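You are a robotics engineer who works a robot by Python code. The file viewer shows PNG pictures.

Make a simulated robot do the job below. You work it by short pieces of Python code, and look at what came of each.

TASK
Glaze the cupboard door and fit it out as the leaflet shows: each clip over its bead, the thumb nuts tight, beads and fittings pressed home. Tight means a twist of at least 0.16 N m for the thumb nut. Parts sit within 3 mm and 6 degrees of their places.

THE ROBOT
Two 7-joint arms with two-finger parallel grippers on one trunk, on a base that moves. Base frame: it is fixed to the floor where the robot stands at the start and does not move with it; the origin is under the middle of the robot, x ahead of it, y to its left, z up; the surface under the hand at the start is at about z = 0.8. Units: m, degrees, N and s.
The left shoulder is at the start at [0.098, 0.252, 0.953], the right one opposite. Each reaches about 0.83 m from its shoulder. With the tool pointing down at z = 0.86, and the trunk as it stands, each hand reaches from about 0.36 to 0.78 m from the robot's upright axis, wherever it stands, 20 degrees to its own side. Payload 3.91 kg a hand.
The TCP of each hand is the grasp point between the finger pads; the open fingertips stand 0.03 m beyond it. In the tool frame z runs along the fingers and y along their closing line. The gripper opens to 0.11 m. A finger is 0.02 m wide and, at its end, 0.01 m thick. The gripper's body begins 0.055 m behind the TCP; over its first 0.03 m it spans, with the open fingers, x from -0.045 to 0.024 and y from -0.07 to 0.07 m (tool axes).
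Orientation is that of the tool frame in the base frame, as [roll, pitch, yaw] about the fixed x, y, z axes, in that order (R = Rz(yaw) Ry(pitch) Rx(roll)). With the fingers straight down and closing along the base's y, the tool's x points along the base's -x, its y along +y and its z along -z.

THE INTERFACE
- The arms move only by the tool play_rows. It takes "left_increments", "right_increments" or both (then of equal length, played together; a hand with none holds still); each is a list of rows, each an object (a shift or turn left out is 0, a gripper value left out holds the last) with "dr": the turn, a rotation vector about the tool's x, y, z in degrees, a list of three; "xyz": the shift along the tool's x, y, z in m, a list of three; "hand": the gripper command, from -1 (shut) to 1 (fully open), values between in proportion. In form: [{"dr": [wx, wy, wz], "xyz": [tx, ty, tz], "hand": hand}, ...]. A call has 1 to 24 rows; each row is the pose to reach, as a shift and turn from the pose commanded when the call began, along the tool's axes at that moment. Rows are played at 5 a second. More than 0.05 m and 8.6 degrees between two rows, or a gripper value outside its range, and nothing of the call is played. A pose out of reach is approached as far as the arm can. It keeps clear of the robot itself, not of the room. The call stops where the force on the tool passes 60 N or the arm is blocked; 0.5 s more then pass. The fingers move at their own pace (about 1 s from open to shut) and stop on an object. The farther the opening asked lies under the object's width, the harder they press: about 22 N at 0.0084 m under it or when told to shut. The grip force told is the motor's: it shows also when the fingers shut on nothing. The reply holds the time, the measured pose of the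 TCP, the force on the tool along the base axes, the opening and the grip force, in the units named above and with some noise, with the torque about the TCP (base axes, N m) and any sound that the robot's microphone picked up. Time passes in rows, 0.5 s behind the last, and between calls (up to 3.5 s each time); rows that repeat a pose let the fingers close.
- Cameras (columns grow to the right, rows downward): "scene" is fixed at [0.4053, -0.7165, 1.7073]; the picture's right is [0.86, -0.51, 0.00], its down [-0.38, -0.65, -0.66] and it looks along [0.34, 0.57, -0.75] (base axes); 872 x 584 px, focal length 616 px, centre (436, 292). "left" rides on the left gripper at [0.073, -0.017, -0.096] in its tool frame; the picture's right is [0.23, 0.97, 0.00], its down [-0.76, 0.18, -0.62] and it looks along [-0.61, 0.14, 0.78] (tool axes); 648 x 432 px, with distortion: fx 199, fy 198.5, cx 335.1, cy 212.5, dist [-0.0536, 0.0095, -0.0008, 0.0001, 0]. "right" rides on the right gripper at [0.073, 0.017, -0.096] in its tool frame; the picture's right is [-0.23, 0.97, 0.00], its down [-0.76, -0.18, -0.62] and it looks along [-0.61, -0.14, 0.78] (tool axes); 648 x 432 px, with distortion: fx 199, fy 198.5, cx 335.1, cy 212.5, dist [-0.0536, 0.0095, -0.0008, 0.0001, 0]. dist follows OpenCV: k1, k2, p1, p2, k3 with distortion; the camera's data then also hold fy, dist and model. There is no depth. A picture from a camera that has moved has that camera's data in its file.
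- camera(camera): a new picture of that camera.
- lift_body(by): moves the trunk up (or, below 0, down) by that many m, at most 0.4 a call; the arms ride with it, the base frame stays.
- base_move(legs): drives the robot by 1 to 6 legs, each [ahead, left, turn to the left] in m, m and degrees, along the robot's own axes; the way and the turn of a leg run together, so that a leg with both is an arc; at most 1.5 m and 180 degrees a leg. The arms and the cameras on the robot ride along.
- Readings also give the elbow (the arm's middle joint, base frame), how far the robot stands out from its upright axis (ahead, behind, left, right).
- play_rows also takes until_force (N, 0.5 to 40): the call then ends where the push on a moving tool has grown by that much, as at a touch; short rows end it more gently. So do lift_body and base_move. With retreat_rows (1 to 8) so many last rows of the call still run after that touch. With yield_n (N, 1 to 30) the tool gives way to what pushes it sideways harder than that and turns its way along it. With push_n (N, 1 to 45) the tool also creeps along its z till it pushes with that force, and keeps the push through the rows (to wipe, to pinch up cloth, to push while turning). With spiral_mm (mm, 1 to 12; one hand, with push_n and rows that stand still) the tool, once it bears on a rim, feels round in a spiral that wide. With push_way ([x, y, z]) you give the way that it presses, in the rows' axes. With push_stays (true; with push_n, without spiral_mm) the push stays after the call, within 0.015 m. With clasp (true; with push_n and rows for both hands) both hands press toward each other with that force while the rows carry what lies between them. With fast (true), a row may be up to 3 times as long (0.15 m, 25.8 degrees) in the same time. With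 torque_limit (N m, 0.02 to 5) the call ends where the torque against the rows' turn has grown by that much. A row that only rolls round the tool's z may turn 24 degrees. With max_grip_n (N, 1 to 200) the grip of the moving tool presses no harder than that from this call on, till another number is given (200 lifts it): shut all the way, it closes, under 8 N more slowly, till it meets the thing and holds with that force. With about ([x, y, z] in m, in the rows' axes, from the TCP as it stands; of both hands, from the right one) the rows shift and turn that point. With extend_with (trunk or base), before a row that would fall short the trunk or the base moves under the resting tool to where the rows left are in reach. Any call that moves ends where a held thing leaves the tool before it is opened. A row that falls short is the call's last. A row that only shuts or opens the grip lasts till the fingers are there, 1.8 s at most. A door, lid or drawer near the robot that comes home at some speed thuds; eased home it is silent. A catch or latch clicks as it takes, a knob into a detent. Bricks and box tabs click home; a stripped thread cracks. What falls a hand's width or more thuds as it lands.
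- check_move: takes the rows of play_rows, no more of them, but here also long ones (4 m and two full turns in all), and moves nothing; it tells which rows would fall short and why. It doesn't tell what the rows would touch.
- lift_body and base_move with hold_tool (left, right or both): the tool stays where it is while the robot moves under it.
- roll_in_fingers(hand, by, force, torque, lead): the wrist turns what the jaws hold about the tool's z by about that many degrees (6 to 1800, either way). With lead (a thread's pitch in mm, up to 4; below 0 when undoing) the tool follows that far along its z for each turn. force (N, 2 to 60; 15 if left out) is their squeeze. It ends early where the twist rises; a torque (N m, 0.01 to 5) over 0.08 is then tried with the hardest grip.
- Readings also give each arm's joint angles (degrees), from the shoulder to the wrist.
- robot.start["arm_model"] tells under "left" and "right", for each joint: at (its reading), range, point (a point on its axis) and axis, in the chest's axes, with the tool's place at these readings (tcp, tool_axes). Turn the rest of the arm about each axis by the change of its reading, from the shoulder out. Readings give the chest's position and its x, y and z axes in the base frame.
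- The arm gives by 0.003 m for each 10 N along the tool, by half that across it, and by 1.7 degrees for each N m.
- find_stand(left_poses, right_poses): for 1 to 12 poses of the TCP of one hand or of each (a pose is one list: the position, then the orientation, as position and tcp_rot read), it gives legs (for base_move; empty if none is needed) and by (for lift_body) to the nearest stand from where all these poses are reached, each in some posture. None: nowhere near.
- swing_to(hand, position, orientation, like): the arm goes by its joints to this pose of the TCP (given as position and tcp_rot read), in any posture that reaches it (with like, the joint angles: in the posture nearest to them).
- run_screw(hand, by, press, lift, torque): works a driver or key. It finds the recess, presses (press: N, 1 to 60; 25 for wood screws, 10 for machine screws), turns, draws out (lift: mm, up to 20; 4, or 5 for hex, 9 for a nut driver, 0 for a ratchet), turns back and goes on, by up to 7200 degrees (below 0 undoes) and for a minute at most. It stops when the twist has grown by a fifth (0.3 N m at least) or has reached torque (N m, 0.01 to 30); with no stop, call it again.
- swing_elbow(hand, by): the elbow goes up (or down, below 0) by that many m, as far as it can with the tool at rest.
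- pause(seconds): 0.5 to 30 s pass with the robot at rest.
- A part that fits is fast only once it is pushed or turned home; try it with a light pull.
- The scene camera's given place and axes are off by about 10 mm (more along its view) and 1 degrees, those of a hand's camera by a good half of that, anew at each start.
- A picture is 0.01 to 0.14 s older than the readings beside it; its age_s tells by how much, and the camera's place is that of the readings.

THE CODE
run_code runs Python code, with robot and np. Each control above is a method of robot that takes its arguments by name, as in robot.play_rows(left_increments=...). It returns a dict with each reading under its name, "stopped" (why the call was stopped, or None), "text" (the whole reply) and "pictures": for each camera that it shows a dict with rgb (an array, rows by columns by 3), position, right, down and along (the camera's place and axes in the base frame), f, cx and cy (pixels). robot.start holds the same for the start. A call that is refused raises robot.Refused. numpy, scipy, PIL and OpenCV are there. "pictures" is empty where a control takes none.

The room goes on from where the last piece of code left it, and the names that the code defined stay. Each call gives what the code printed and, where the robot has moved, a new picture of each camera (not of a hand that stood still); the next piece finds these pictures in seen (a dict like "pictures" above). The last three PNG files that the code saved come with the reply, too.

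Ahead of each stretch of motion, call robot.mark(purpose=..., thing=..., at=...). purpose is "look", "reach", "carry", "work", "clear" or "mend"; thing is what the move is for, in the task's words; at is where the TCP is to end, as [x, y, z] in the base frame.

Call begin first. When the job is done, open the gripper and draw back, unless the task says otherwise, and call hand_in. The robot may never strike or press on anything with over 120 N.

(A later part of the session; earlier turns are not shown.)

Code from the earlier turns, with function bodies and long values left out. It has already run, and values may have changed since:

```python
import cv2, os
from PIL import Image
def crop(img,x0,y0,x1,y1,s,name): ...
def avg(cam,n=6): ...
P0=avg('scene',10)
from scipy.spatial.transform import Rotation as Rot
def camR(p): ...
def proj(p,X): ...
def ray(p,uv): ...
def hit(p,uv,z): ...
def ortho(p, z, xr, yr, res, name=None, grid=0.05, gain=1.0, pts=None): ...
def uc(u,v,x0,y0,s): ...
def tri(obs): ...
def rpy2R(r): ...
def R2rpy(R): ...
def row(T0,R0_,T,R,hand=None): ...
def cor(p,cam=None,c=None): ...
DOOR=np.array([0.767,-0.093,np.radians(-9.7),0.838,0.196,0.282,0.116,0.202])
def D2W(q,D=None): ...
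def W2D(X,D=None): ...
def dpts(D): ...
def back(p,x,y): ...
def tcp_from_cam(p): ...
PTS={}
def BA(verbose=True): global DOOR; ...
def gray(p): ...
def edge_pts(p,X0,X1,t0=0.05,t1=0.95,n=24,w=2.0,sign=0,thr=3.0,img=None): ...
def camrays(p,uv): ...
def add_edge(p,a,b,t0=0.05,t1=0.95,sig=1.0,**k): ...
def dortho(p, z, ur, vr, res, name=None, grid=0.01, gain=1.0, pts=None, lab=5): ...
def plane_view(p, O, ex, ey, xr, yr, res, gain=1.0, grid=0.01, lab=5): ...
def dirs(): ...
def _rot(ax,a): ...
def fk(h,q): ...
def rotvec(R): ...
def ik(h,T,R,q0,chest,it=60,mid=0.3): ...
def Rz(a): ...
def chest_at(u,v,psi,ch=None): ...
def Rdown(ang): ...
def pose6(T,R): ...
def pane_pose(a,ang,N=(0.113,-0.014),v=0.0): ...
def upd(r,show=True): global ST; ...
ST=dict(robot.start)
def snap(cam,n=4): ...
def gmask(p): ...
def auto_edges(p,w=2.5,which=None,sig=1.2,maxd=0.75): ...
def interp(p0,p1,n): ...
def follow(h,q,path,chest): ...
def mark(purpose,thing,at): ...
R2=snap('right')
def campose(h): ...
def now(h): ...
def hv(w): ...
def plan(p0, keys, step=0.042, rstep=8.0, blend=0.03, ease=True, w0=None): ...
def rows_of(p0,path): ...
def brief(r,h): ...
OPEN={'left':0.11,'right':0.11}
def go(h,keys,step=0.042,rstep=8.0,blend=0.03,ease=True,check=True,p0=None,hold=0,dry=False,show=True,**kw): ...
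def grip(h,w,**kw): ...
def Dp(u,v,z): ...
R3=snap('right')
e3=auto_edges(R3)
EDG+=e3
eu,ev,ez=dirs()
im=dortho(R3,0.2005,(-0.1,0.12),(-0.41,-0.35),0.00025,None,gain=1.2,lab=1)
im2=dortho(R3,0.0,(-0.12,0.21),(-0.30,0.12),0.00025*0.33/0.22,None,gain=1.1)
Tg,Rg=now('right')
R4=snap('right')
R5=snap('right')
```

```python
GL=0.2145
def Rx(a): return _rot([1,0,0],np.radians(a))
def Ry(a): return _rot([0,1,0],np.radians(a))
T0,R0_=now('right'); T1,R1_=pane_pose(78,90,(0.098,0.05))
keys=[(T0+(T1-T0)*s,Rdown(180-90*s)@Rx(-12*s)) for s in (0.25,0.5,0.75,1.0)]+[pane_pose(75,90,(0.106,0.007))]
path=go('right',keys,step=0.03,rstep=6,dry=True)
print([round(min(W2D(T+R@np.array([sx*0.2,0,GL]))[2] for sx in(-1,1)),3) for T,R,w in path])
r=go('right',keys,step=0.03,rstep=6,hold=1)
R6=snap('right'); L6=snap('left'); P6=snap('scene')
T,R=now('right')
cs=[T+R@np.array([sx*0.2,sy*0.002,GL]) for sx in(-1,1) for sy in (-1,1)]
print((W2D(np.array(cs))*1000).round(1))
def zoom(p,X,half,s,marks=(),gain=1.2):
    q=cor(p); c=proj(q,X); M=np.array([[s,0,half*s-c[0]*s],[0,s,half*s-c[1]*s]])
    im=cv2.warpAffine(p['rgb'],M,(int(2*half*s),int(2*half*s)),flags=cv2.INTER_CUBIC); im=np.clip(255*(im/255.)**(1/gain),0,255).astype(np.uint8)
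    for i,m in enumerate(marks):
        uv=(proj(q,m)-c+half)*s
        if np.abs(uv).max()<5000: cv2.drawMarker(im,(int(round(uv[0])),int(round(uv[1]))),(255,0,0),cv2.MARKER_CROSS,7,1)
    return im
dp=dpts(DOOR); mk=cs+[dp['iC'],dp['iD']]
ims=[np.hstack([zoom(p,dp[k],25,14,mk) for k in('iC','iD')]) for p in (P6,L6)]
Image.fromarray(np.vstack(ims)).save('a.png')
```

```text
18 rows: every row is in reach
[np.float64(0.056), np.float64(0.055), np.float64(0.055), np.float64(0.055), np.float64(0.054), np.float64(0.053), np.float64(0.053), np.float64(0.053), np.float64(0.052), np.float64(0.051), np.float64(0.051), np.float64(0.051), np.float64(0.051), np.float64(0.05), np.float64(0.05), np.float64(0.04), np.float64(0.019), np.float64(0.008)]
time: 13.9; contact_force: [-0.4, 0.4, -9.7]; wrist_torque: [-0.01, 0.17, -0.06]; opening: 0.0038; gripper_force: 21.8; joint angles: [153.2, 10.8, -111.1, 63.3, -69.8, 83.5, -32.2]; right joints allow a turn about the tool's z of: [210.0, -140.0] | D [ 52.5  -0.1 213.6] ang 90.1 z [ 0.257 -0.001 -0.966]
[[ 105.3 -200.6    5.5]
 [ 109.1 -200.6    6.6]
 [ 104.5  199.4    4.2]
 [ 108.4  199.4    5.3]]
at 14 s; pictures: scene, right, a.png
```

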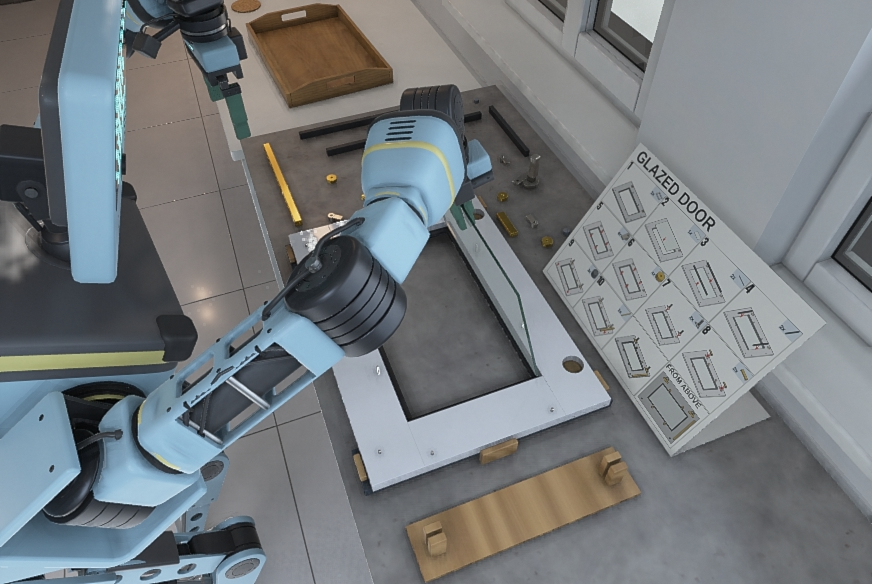

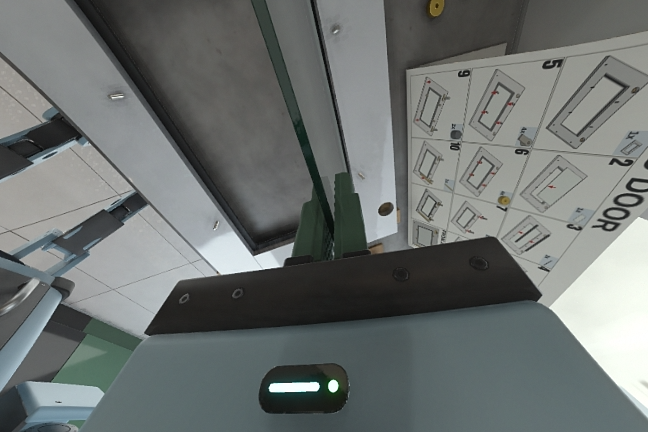

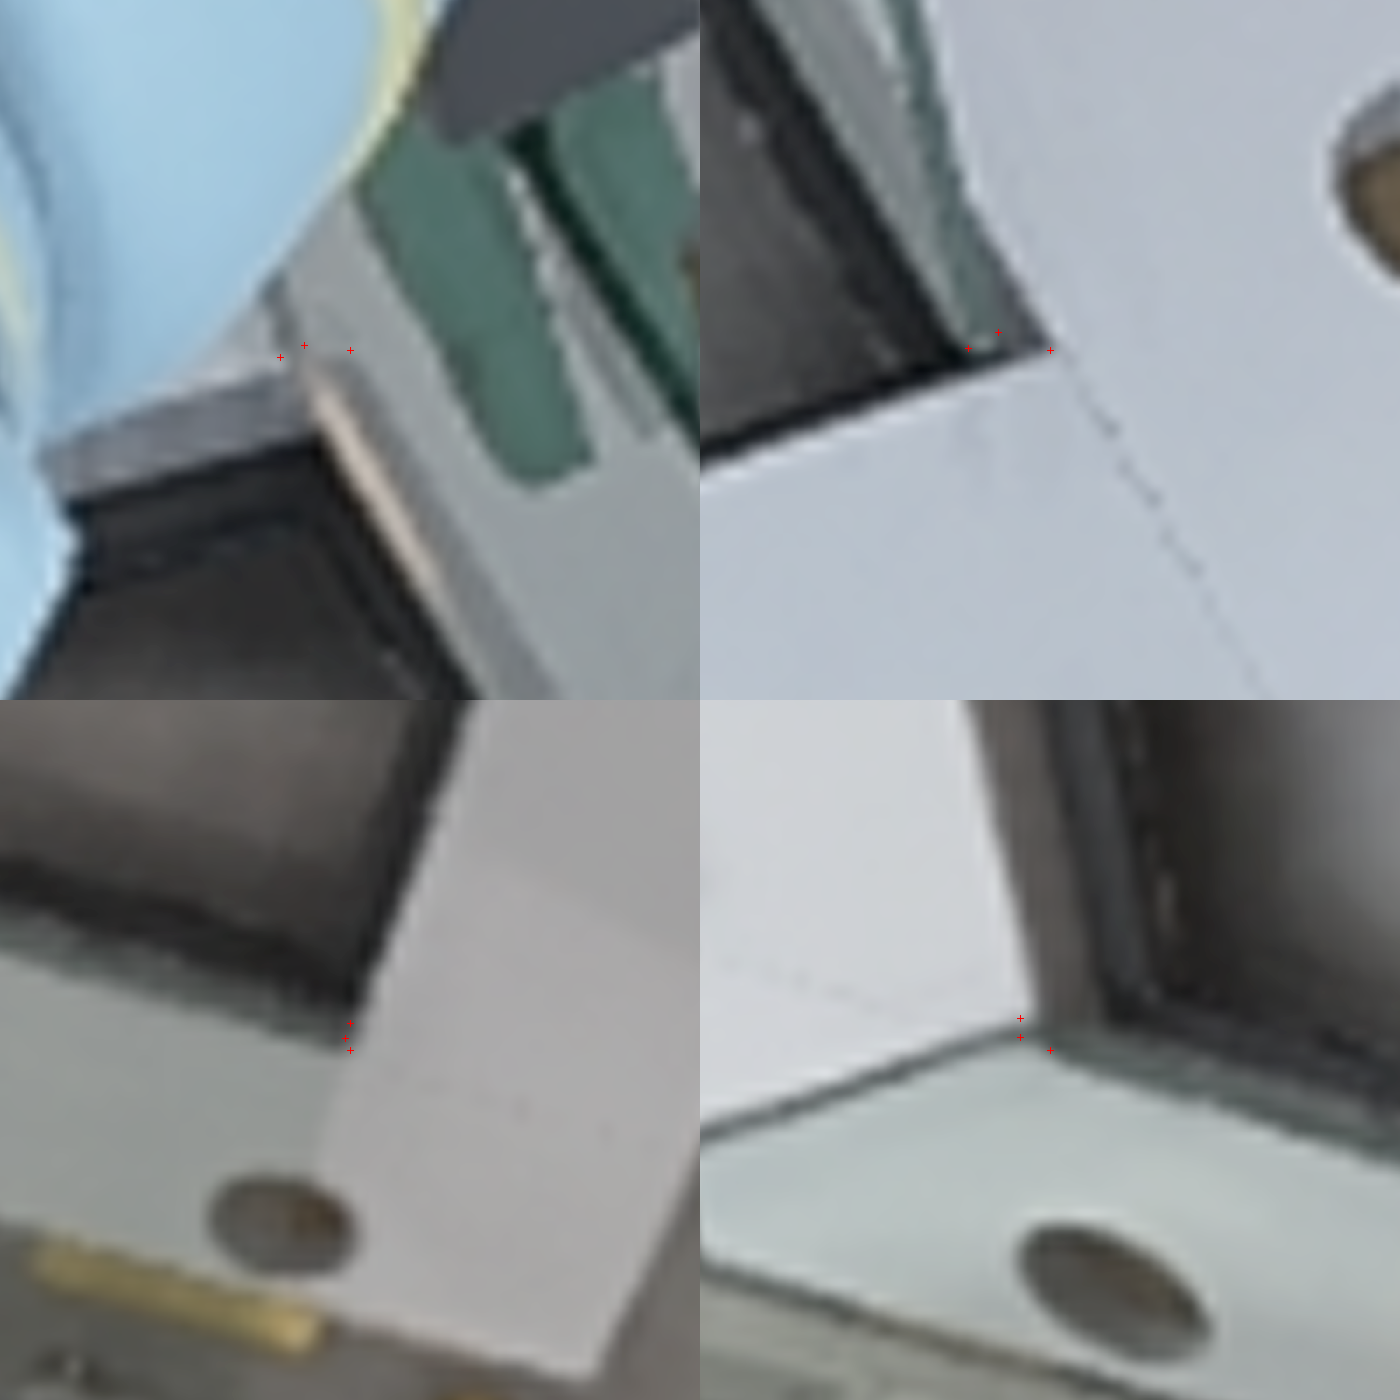

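```python
def corners():
    T,R=now('right'); return (W2D(np.array([T+R@np.array([sx*0.2,sy*0.002,GL]) for sx in(-1,1) for sy in (-1,1)]))*1000).round(1)
T,R=pane_pose(75,90,(0.1075,-0.018),v=0.0002)
r=go('right',[(T,R)],step=0.003,ease=False,until_force=3.0)
print(corners())
R7=snap('right'); L7=snap('left'); P7=snap('scene')
T,R=now('right'); cs=[T+R@np.array([sx*0.2,sy*0.002,GL]) for sx in(-1,1) for sy in (-1,1)]; mk=cs+[dp['iC'],dp['iD']]
ims=[np.hstack([zoom(p,dp[k],25,12,mk) for k in('iC','iD')]) for p in (P7,L7)]
Image.fromarray(np.vstack(ims)).save('a.png')
```

```text
time: 16.3; contact_force: [0.5, -0.4, -9.3]; wrist_torque: [-0.1, 0.16, -0.02]; opening: 0.0038; gripper_force: 21.8; joint angles: [151.9, 11.5, -111.7, 65.8, -71.3, 81.2, -30.5]; right joints allow a turn about the tool's z of: [210.0, -140.0]; stopped in row 8 (right hand): the force on the tool changed by as much as was asked; the commanded pose now lies on the row's line, as far along as the tool got | D [ 53.9   1.4 193.1] ang 90.2 z [ 0.266 -0.001 -0.964]
[[ 109.7 -198.6  -13. ]
 [ 113.6 -198.5  -11.9]
 [ 108.1  201.4  -14. ]
 [ 112.   201.5  -12.9]]
at 16 s; pictures: scene, right, a.png
```

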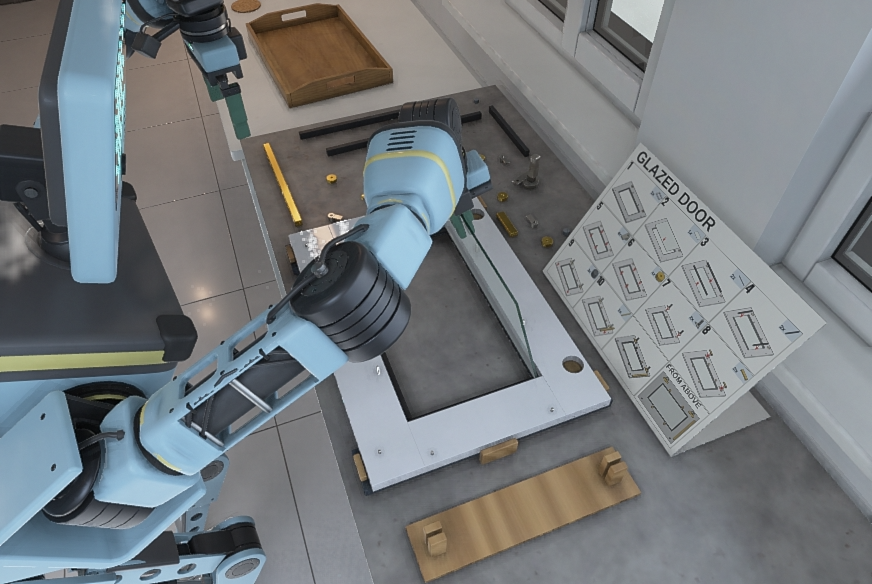

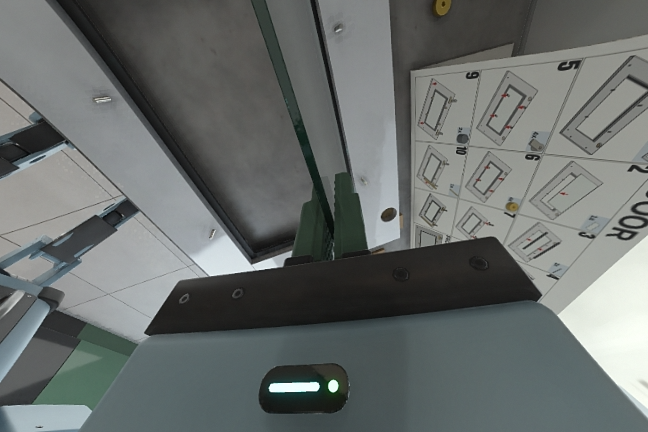

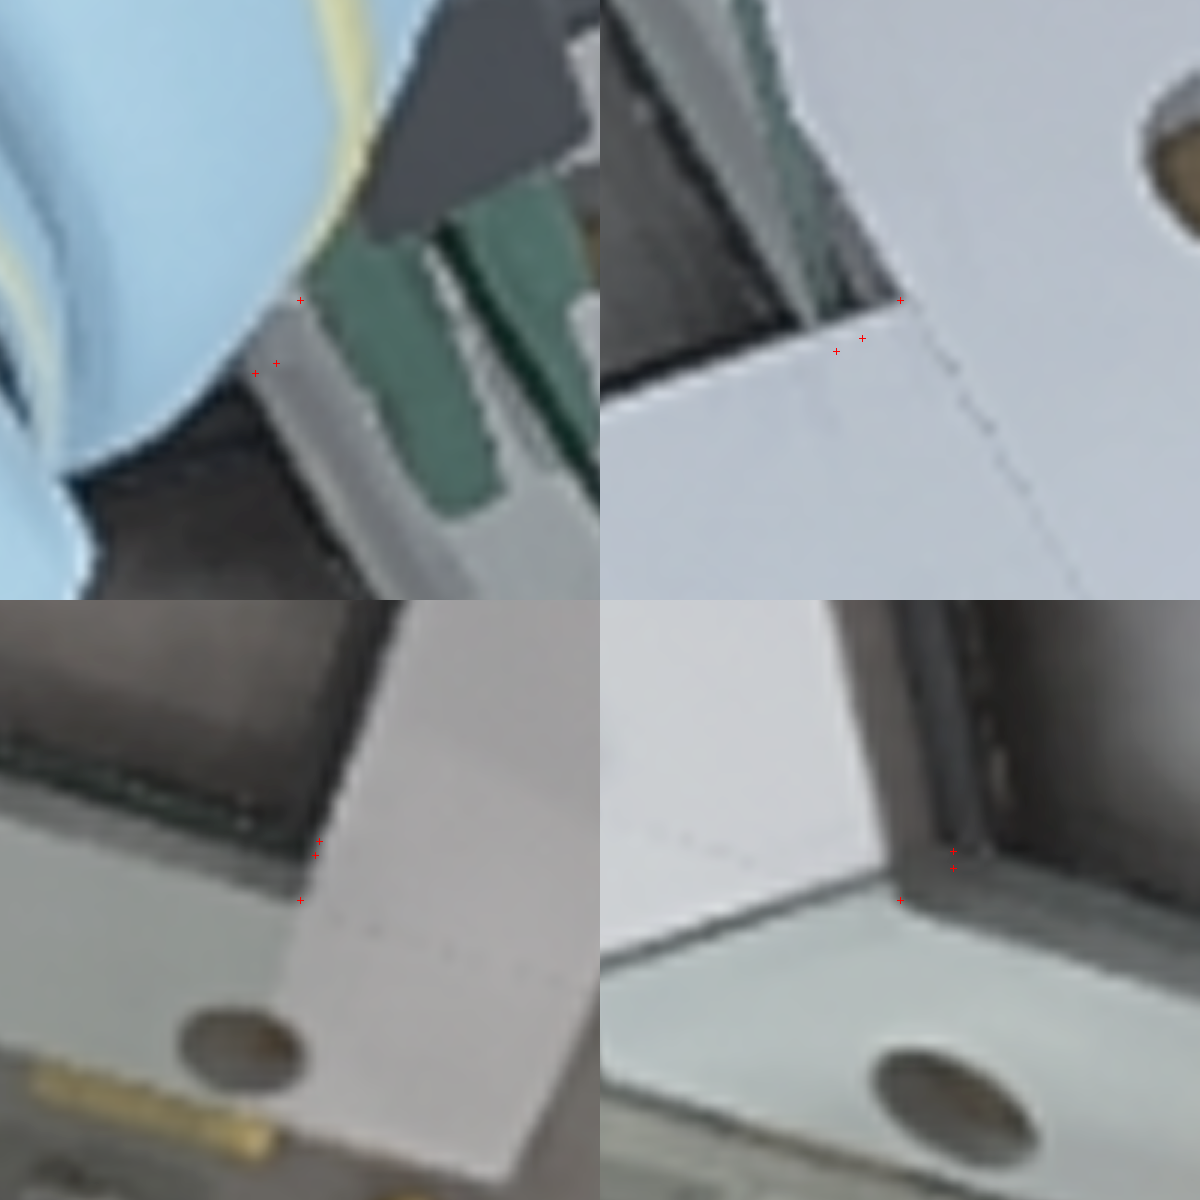

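```python
for p in (R4,R5,R6,R7): 
    print('--'); e=auto_edges(p)
# leaflet plane from scene + hand camera
cS=[np.array([535+422/4,135+30/4]),np.array([535+1166/4,135+753/4]),np.array([535+545/4,135+1288/4]),np.array([535+30/4,135+543/4])]
BL=hit(cor(P0),cS[3],0.799); BR=hit(cor(P0),cS[2],0.799); print(W2D(BL),W2D(BR))
best=None
for ang in np.arange(20,80,0.5):
    up=eu*np.cos(np.radians(ang))+ez*np.sin(np.radians(ang)); n=np.cross(ev,up); q=cor(P0)
    X=[q['position']+ray(q,c)*((BL-q['position'])@n)/(ray(q,c)@n) for c in cS[:2]]
    e=abs((X[0]-BL)@ev)+abs((X[1]-BR)@ev)
    if best is None or e<best[0]: best=(e,ang,(X[0]-BL)@up,up)
print(best); LEAF=(BL,-ev,best[3])
Image.fromarray(plane_view(R7,*LEAF,(0,0.24),(0,0.30),0.0002,gain=1.2,grid=0.1)).save('a.png')
Image.fromarray(plane_view(R5,*LEAF,(0,0.45),(0,0.25),0.0003,gain=1.2,grid=0.1)).save('b.png')
```

```text
--
right CD 24 off -0.09 
right iCiD 23 off -0.39 wall
right iDiA 31 off -0.03 
--
right CD 31 off -0.62 
right iDiA 33 off 0.58 
--
right AB 22 off -0.55 
right CD 24 off 0.44 
right iAiB 18 off -1.16 wall
--
right AB 19 off 0.22 
right CD 24 off -0.38 
right iAiB 24 off -0.18 wall
[ 0.24767231  0.03625024 -0.03799194] [ 0.2483907  -0.38648167 -0.03799194]
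(np.float64(0.0021210266214598886), np.float64(60.0), np.float64(0.3006993329901955), array([ 0.49213538, -0.08833327,  0.8660254 ]))
at 16 s; pictures: a.png, b.png
```

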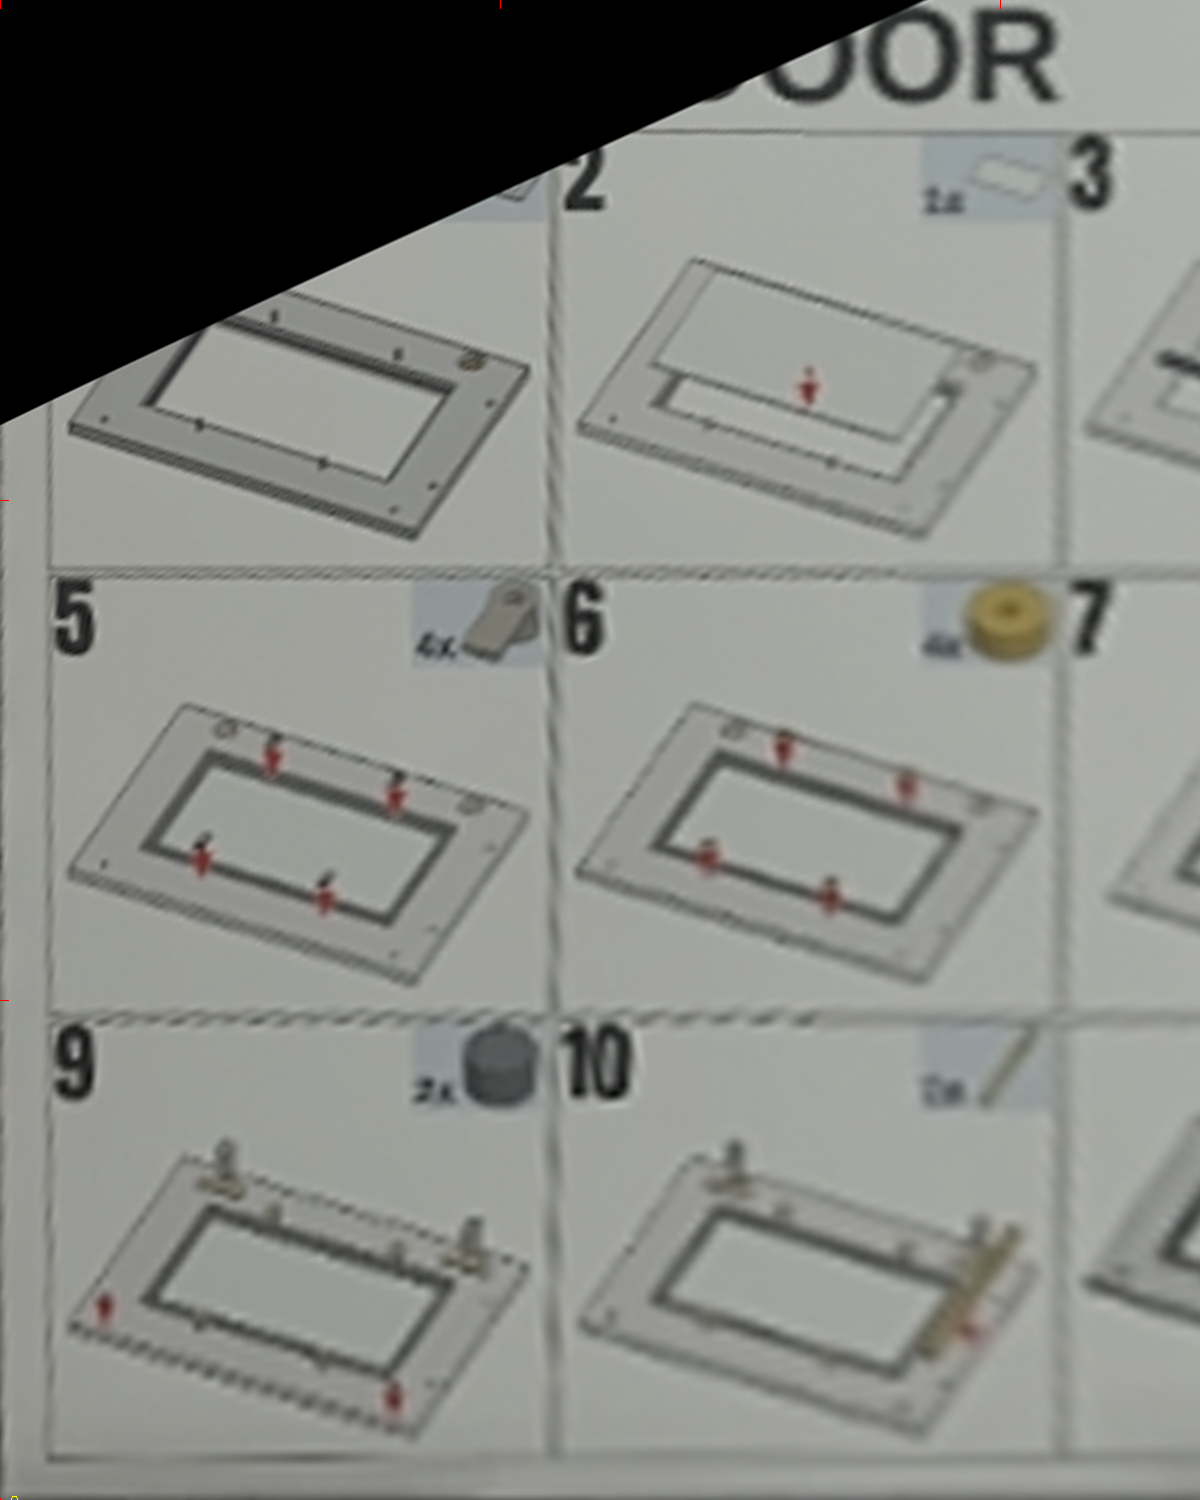

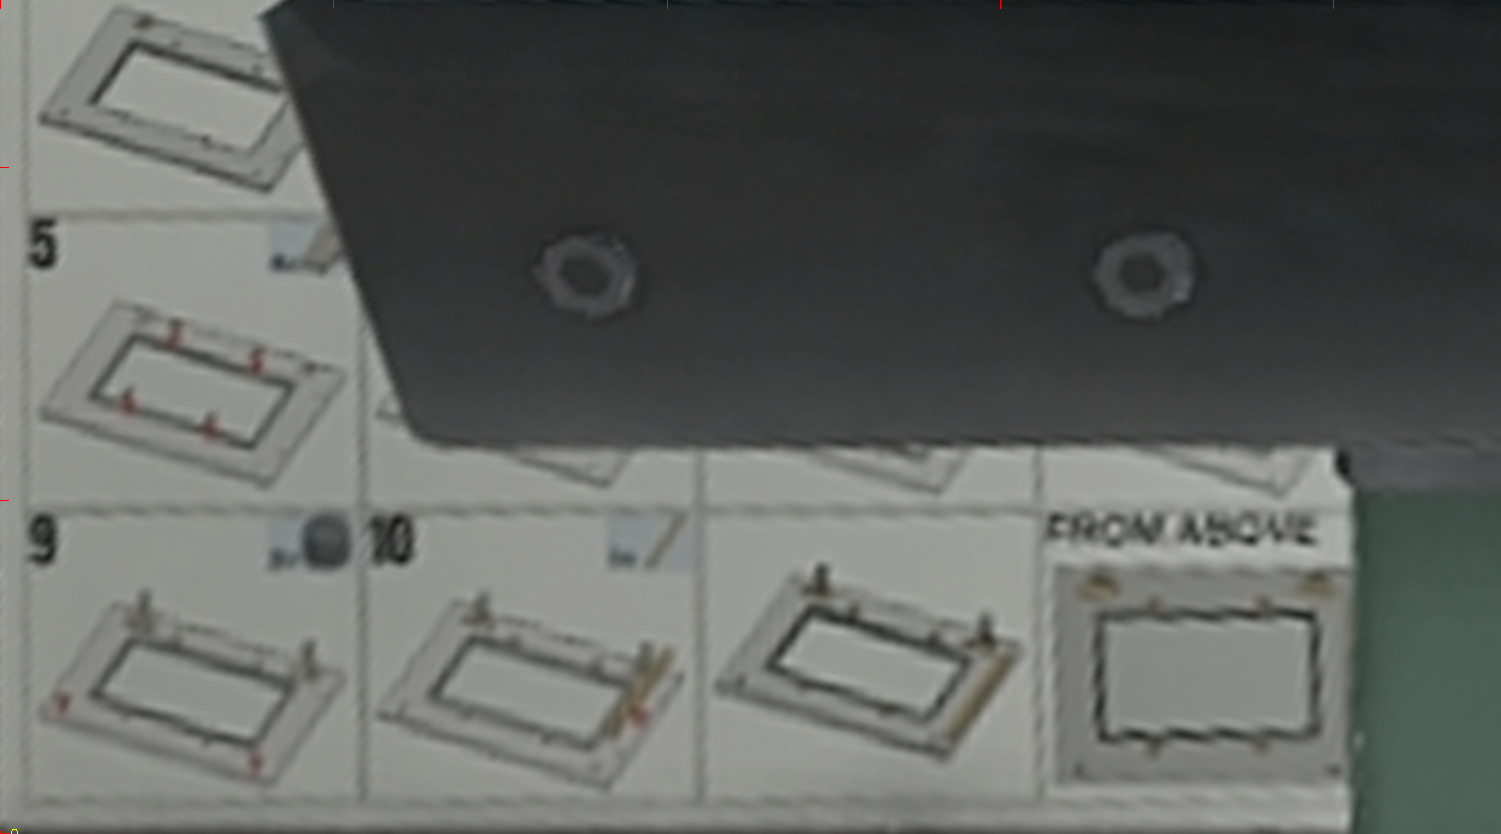

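```python
def meas(h):
    T1,Ra=campose(h); T2=np.array(ST[h+'_position']); Rb=rpy2R(ST[h+'_tcp_rot'])
    return (T1+T2)/2,Rot.from_matrix([Ra,Rb]).mean().as_matrix()
EST={'left':meas('left'),'right':pane_pose(74.8,90,(0.1085,-0.0137),v=0.0008)}
def now(h): return EST[h]
def fuse(h,pred,kp=0.5,kr=0.3,free_dir=None):
    Tm,Rm=meas(h); d=Tm-pred[0]; T=pred[0]+kp*d
    if free_dir is not None: T=T+(1-kp)*free_dir*(d@free_dir)
    w=rotvec(Rm@pred[1].T); EST[h]=(T,Rot.from_rotvec(kr*w).as_matrix()@pred[1])
    return d,np.degrees(w)
def go(h,keys,step=0.042,rstep=8.0,blend=0.03,ease=True,check=True,hold=0,dry=False,show=True,kp=0.5,kr=0.3,path=None,**kw):
    p0=now(h); hasw=any(len(k)>2 and k[2] is not None for k in keys)
    if path is None: path=plan(p0,keys,step,rstep,blend,ease,OPEN[h] if hasw else None)
    else: hasw=path[0][2] is not None
    path=list(path)+[path[-1]]*hold
    if dry or check:
        sub=path if len(path)<=24 else [path[i] for i in np.linspace(0,len(path)-1,24).round().astype(int)]
        c=robot.check_move(**{h+'_increments':rows_of(p0,sub)})
        if dry or 'every row' not in c['text']:
            print(len(path),'rows:',c['text'])
            if dry: return path
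            raise RuntimeError('out of reach')
    fd=None
    while path:
        n=len(path) if len(path)<=24 else min(24,(len(path)+1)//2 if len(path)<=48 else 24); seg,path=path[:n],path[n:]
        r=upd(robot.play_rows(**{h+'_increments':rows_of(p0,seg)},**kw),False)
        if hasw: OPEN[h]=seg[-1][2]
        if r['stopped']:
            Tm,Rm=meas(h); full=[p0]+[s[:2] for s in seg]; best=None
            for a,b in zip(full,full[1:]):
                for c in [a]+interp(a,b,10):
                    e=np.linalg.norm(c[0]-Tm)+0.1*np.linalg.norm(rotvec(c[1]@Rm.T))
                    if best is None or e<best[0]: best=(e,c,b[0]-a[0])
            p0=best[1]; fd=best[2]/np.linalg.norm(best[2]) if np.linalg.norm(best[2])>1e-6 else None
            break
        p0=seg[-1][:2]
    d,w=fuse(h,p0,kp,kr,fd)
    if show: brief(r,h); print('   meas-pred mm',(np.array([d@eu,d@ev,d[2]])*1000).round(1),'deg',np.array([w@eu,w@ev,w[2]]).round(2),'EST',(W2D(EST[h][0])*1000).round(1))
    return r
def brief(r,h):
    ls=[l for l in r['text'].split('\n') if not(l.startswith(('left_' if h=='right' else 'right_','trunk travel','stands out','chest','robot x')) or '_elbow' in l or '_tcp_rot' in l or '_position' in l or 'contact_force' in l or 'wrist_torque' in l)]
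    T=np.array(r[h+'_position']); R=rpy2R(r[h+'_tcp_rot']); Q=Rz(-np.degrees(DOOR[2])); Rd=Q@R
    print('; '.join(l.replace(h+'_','').replace("joints allow a turn about the tool's z of",'roll') for l in ls),'| F',(Q@r[h+'_contact_force']).round(1),'M',(Q@r[h+'_wrist_torque']).round(2),'| D',(W2D(T)*1000).round(1),'ang %.1f'%np.degrees(np.arctan2(Rd[1,0],Rd[0,0])),'z',Rd[:,2].round(3))
mark('carry','pane',pane_pose(27,90,(0.115,-0.0145))[0])
path=[]
for a,nu in [(73,0.1095),(69,0.1112),(64,0.1125),(59,0.1133),(54,0.1137),(49,0.114),(44,0.1142),(39,0.1145),(34,0.1148),(30,0.115),(27,0.1151)]:
    path.append(pane_pose(a,90,(nu,-0.0143),v=0.0008*(a-27)/48)+(None,))
r=go('right',[],path=path,hold=2,kp=0.3,kr=0.1)
print(corners())
```

```text
time: 19.0; mean force: [-0.52, 0.14, -5.19]; opening: 0.0038; gripper_force: 22.0; joint angles: [148.0, 10.9, -121.6, 124.5, -136.9, 92.5, 41.4]; right roll: [160.0, -230.0] | F [-1.3  0.1 -4.2] M [ 0.   -0.07  0.12] | D [-76.2  -1.2  85.8] ang 90.1 z [ 0.894  0.001 -0.448]
   meas-pred mm [-0.9 -0.2  0.6] deg [ 0.05 -0.41  0.11] EST [-75.4  -0.1  85.1]
[[ 114.9 -200.   -14. ]
 [ 116.8 -200.   -10.4]
 [ 114.9  200.   -14. ]
 [ 116.7  200.   -10.4]]
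at 19 s; pictures: scene, right
```

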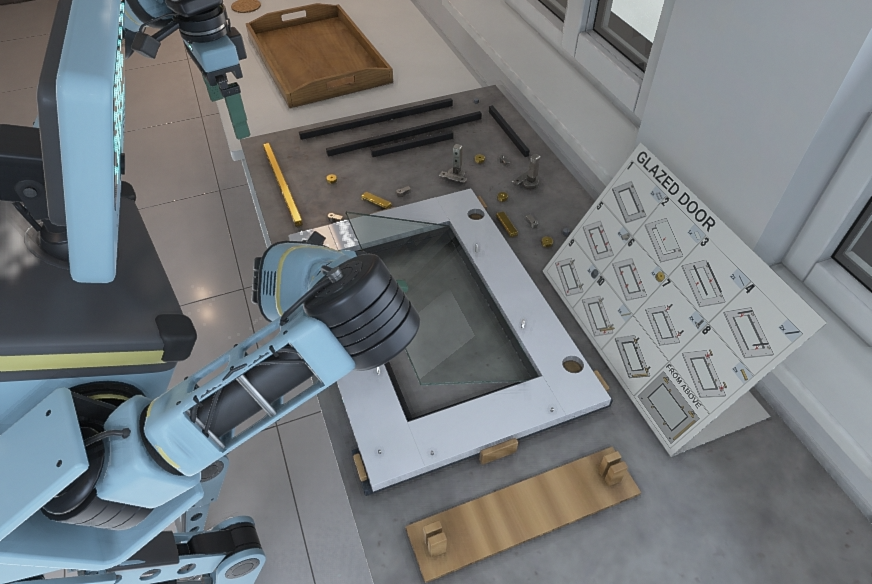

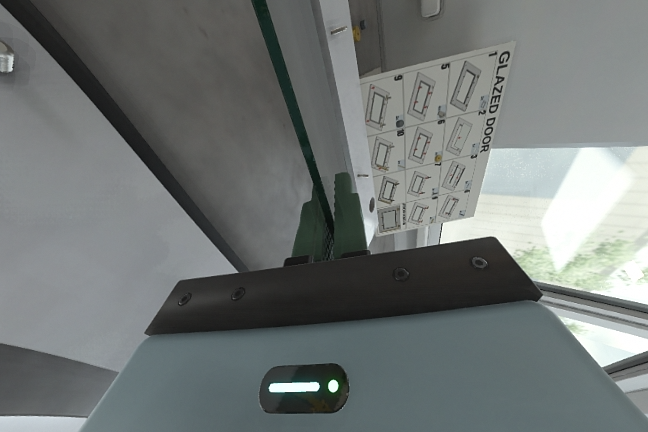

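```python
def Eof(a):
    s,c=np.sin(np.radians(a)),np.cos(np.radians(a)); return np.array([0.1166-0.004*s-0.23*c,-0.014+0.23*s])
def fpose(E,th,w,s):
    t=np.radians(th); zt=np.array([np.cos(t),-np.sin(t)]); yt=np.array([np.sin(t),np.cos(t)]); P=E+yt*w/2-zt*(0.03-s)
    return D2W([P[0],0,P[1]]),_rot(ev,-np.radians(90-th))@Rdown(90),w
print(W2D(fpose(Eof(27),27,0.0038,0.0455)[0]),W2D(now('right')[0]))
T,R=now('right')
path=[(T,R,0.014)]+[fpose(Eof(a),th,w,s) for a,th,w,s in [(24.5,28,0.028,0.0457),(23.2,30,0.042,0.0457),(22,34,0.055,0.0457),(21,39,0.066,0.0457),(20.2,45,0.075,0.0457),(19.5,51,0.08,0.0457),(19,57,0.08,0.0455),(18.3,63,0.08,0.045),(17.5,68,0.08,0.044),(16.8,70,0.08,0.042)]]
mark('carry','pane',path[-1][0])
r=go('right',[],path=path,hold=2,kp=0.3,kr=0.1)
R8=snap('right'); L8=snap('left'); P8=snap('scene')
def pane_marks(a):
    E=Eof(a); return [D2W([E[0],v,E[1]]) for v in (-0.2,0.2,0.1,0.05,0.01,-0.01,-0.05,-0.1)]+[D2W([0.1166,v,-0.012]) for v in (-0.2,0.2)]
mk=pane_marks(16.8)
Image.fromarray(np.vstack([np.hstack([zoom(P8,mk[1],40,8,mk),zoom(P8,Dp(0,-0.2,0.02),80,4,mk)]),np.hstack([zoom(R8,mk[4],80,4,mk),zoom(L8,Dp(0,0,0),107,3,mk)[:640,:640]])])).save('a.png')
```

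```text
[-0.07547428 -0.          0.08507387] [-0.07538555 -0.00005485  0.08505421]
time: 22.0; mean force: [-2.51, 0.48, -3.49]; opening: 0.081; gripper_force: 1.6; joint angles: [143.4, 20.1, -110.8, 105.4, -95.3, 73.4, 5.6]; right roll: [170.0, -170.0] | F [-1.9 -0.1 -1.6] M [ 0.01 -0.11  0.  ] | D [-63.6  -0.9  52.4] ang 90.0 z [ 0.34  -0.002 -0.94 ]
   meas-pred mm [-0.5  0.6 -2.2] deg [-0.04  0.01  0.01] EST [-63.2   0.2  54.2]
at 22 s; pictures: scene, right, a.png
```

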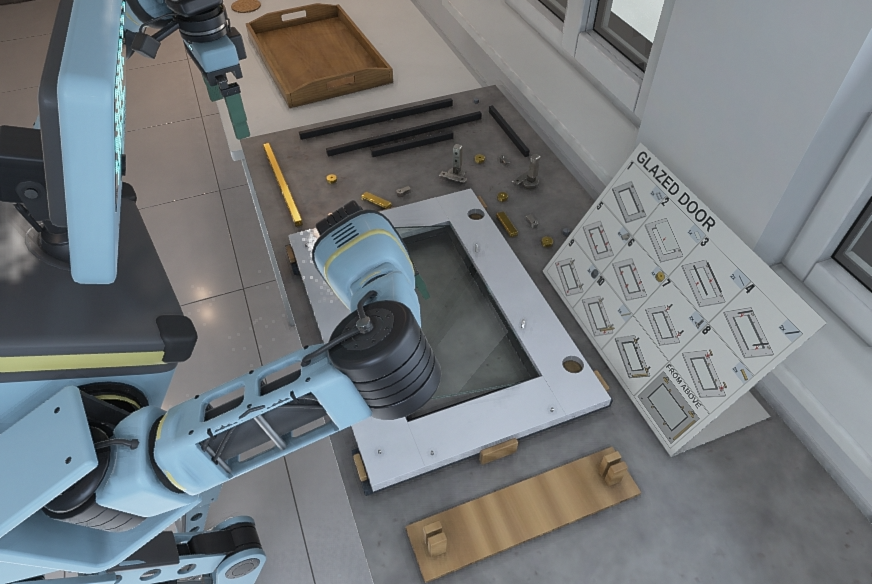

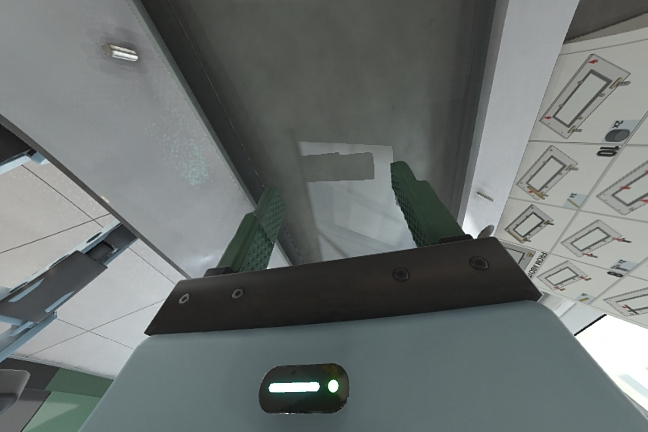

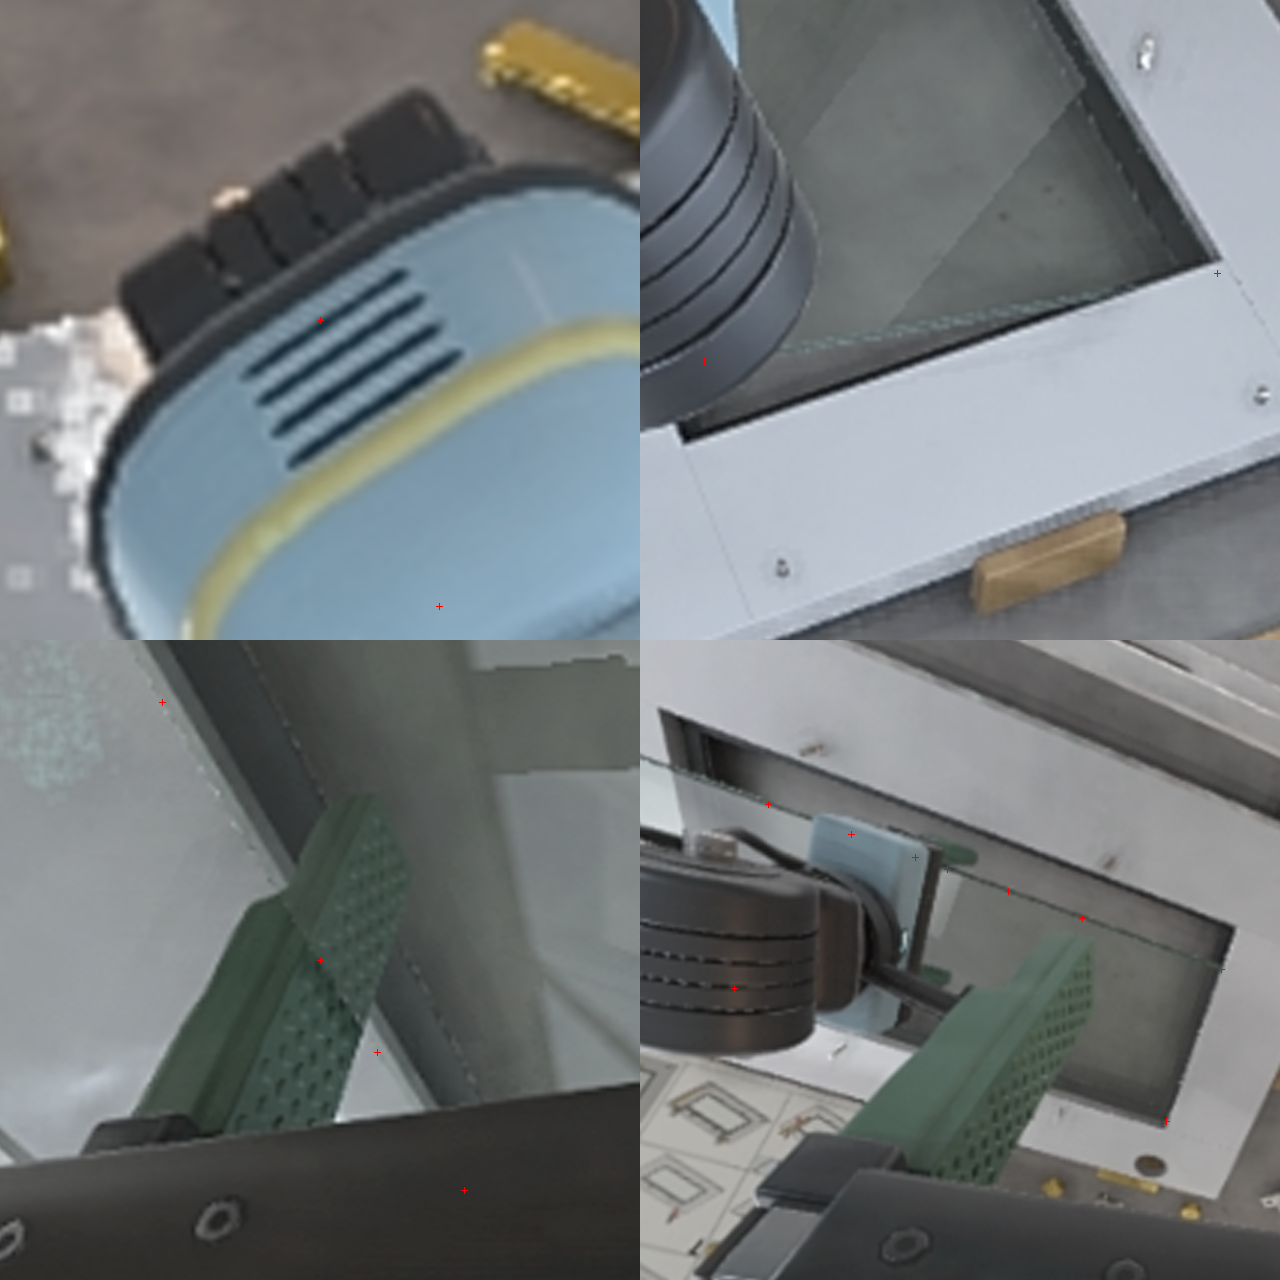

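```python
EST['right']=(EST['right'][0]-ez*0.001,EST['right'][1])
def tippose(u,z,th,w=0.08): return fpose(np.array([u,z]),th,w,0.0)
def contact(u,z,th):
    t=np.radians(th); A=np.arange(3,25,0.01); E=np.array([Eof(a) for a in A]); d=(E-[u,z])@[np.sin(t),np.cos(t)]; i=np.argmin(np.abs(d))
    return round(A[i],1),E[i].round(4),round(float(-(E[i]-[u,z])@[np.cos(t),-np.sin(t)]),4)
tips=[(-0.093,0.0118,70.5),(-0.096,0.0105,71),(-0.099,0.0092,71.5),(-0.102,0.008,72),(-0.1045,0.007,73),(-0.107,0.0062,74),(-0.109,0.0057,75),(-0.1105,0.0053,76),(-0.1115,0.005,76)]
for t in tips: print(t,contact(*t))
path=[tippose(*t)[:2]+(None,) for t in tips]
mark('carry','pane',path[-1][0])
r=go('right',[],path=path,hold=2,kp=0.4,kr=0.2)
R9=snap('right'); L9=snap('left'); P9=snap('scene')
mk=pane_marks(contact(*tips[-1])[0])
Image.fromarray(np.vstack([np.hstack([zoom(P9,mk[0],40,8,mk),zoom(L9,mk[1],40,8,mk)]),np.hstack([zoom(R9,mk[4],40,8,mk),zoom(R9,mk[2],80,4,mk)])])).save('a.png')
```

```text
(-0.093, 0.0118, 70.5) (np.float64(15.7), array([-0.1059,  0.0482]), 0.0387)
(-0.096, 0.0105, 71) (np.float64(14.4), array([-0.1072,  0.043 ]), 0.0344)
(-0.099, 0.0092, 71.5) (np.float64(12.9), array([-0.1085,  0.0375]), 0.0298)
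(-0.102, 0.008, 72) (np.float64(11.4), array([-0.1096,  0.0315]), 0.0247)
(-0.1045, 0.007, 73) (np.float64(10.2), array([-0.1105,  0.0266]), 0.0205)
(-0.107, 0.0062, 74) (np.float64(8.8), array([-0.1113,  0.0212]), 0.0156)
(-0.109, 0.0057, 75) (np.float64(7.6), array([-0.1119,  0.0165]), 0.0112)
(-0.1105, 0.0053, 76) (np.float64(6.6), array([-0.1123,  0.0126]), 0.0075)
(-0.1115, 0.005, 76) (np.float64(5.8), array([-0.1126,  0.0094]), 0.0046)
time: 24.4; mean force: [-3.5, 0.37, -3.96]; opening: 0.0812; gripper_force: 2.0; joint angles: [141.6, 20.6, -109.4, 105.1, -90.4, 74.3, 3.7]; right roll: [170.0, -170.0] | F [-2.9  0.6 -4.4] M [-0.03  0.01  0.05] | D [-81.3  -0.8  43.7] ang 89.9 z [ 0.24  -0.001 -0.971]
   meas-pred mm [-1.2 -0.5 -0. ] deg [-0.01  0.07 -0.11] EST [-80.4  -0.2  43.8]
at 24 s; pictures: scene, right, a.png
```

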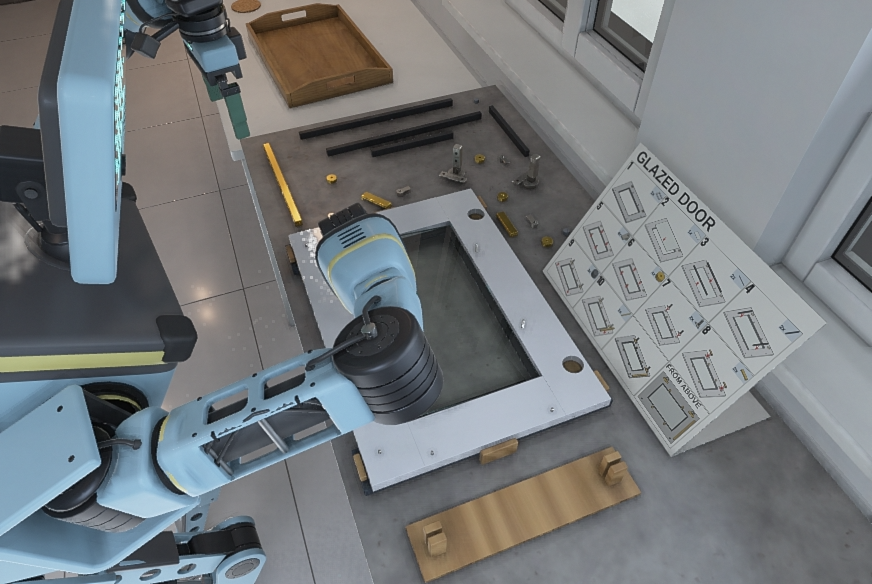

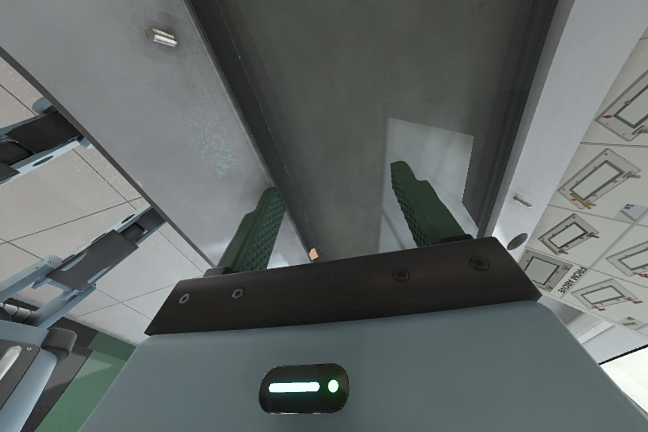

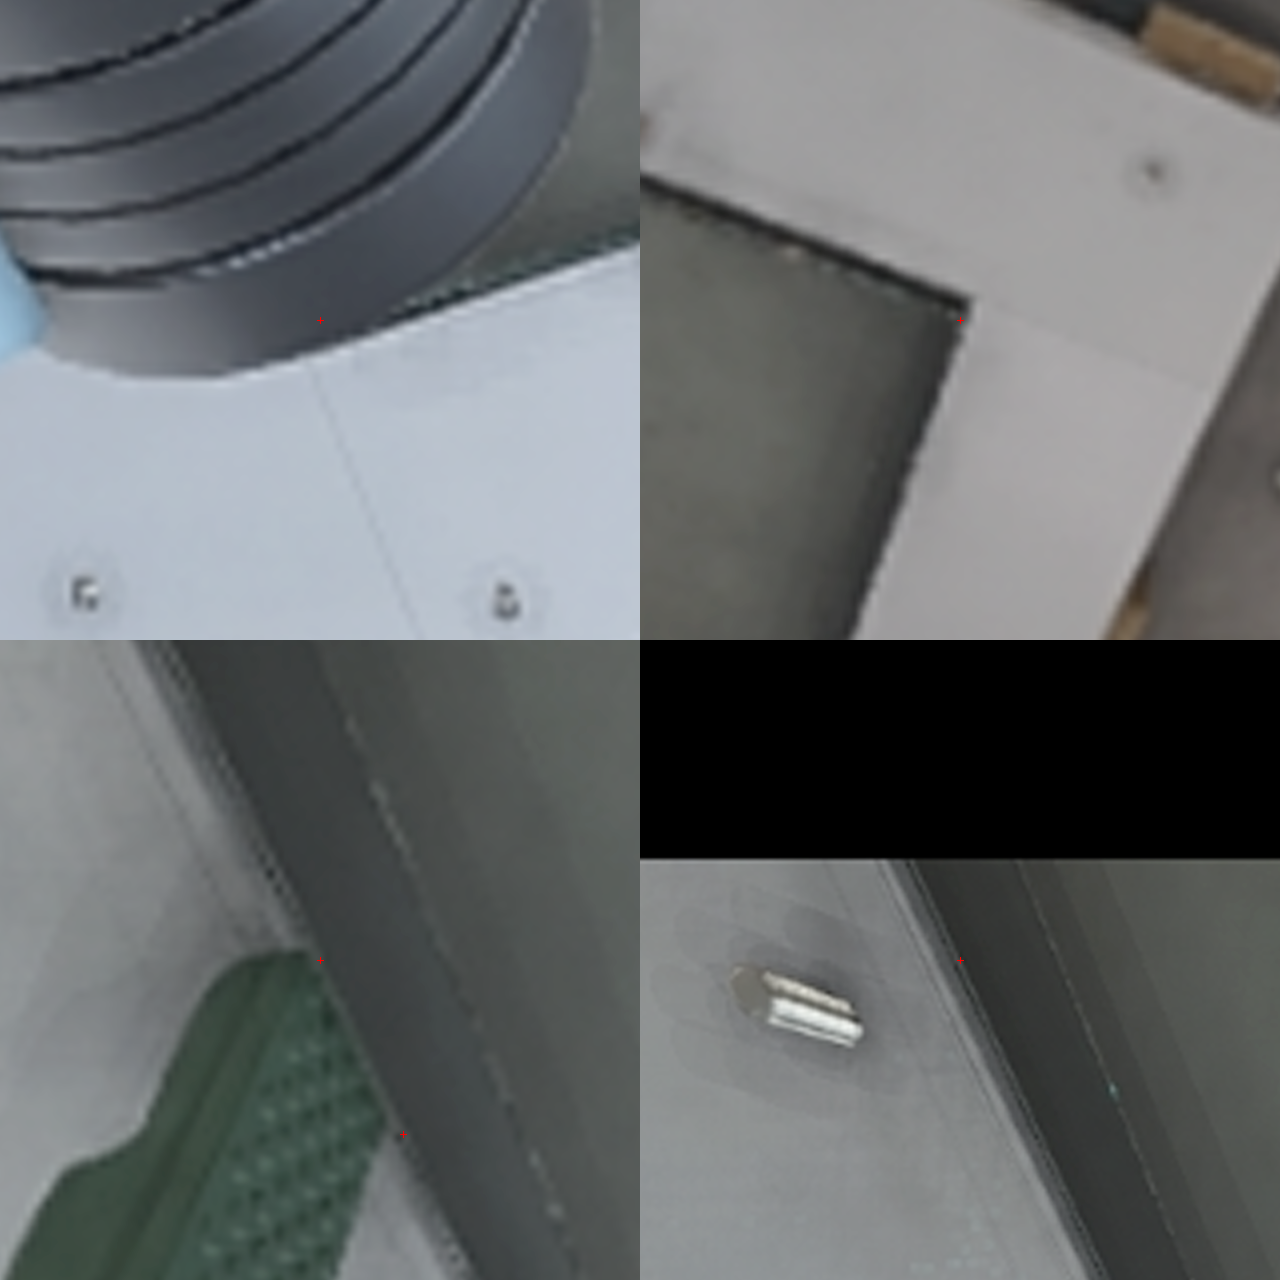

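```python
tips=[(-0.1122,0.0042,76.5),(-0.113,0.0035,77),(-0.1138,0.0033,77),(-0.1148,0.0033,77),(-0.116,0.0033,77),(-0.118,0.0037,77),(-0.121,0.006,77)]
path=[tippose(*t)[:2]+(None,) for t in tips]
r=go('right',[],path=path,kp=0.4,kr=0.2)
R10=snap('right'); L10=snap('left'); P10=snap('scene')
mk=pane_marks(0)
Image.fromarray(np.vstack([np.hstack([zoom(P10,Dp(0.05,-0.1,0),80,4,mk),zoom(L10,mk[1],40,8,mk)]),np.hstack([zoom(R10,mk[4],40,8,mk),zoom(R10,mk[3],80,4,mk)])])).save('a.png')
```

```text
time: 26.1; opening: 0.0803; gripper_force: 0.0; joint angles: [141.7, 20.9, -108.9, 106.2, -89.6, 74.5, 4.3]; right roll: [180.0, -170.0] | F [ 0.4 -0.5  0. ] M [-0.05  0.    0.01] | D [-87.9  -0.4  46. ] ang 89.9 z [ 0.228  0.003 -0.974]
   meas-pred mm [0.6 0.3 2. ] deg [ 0.23 -0.21 -0.06] EST [-88.5   0.1  45. ]
at 26 s; pictures: scene, right, a.png
```

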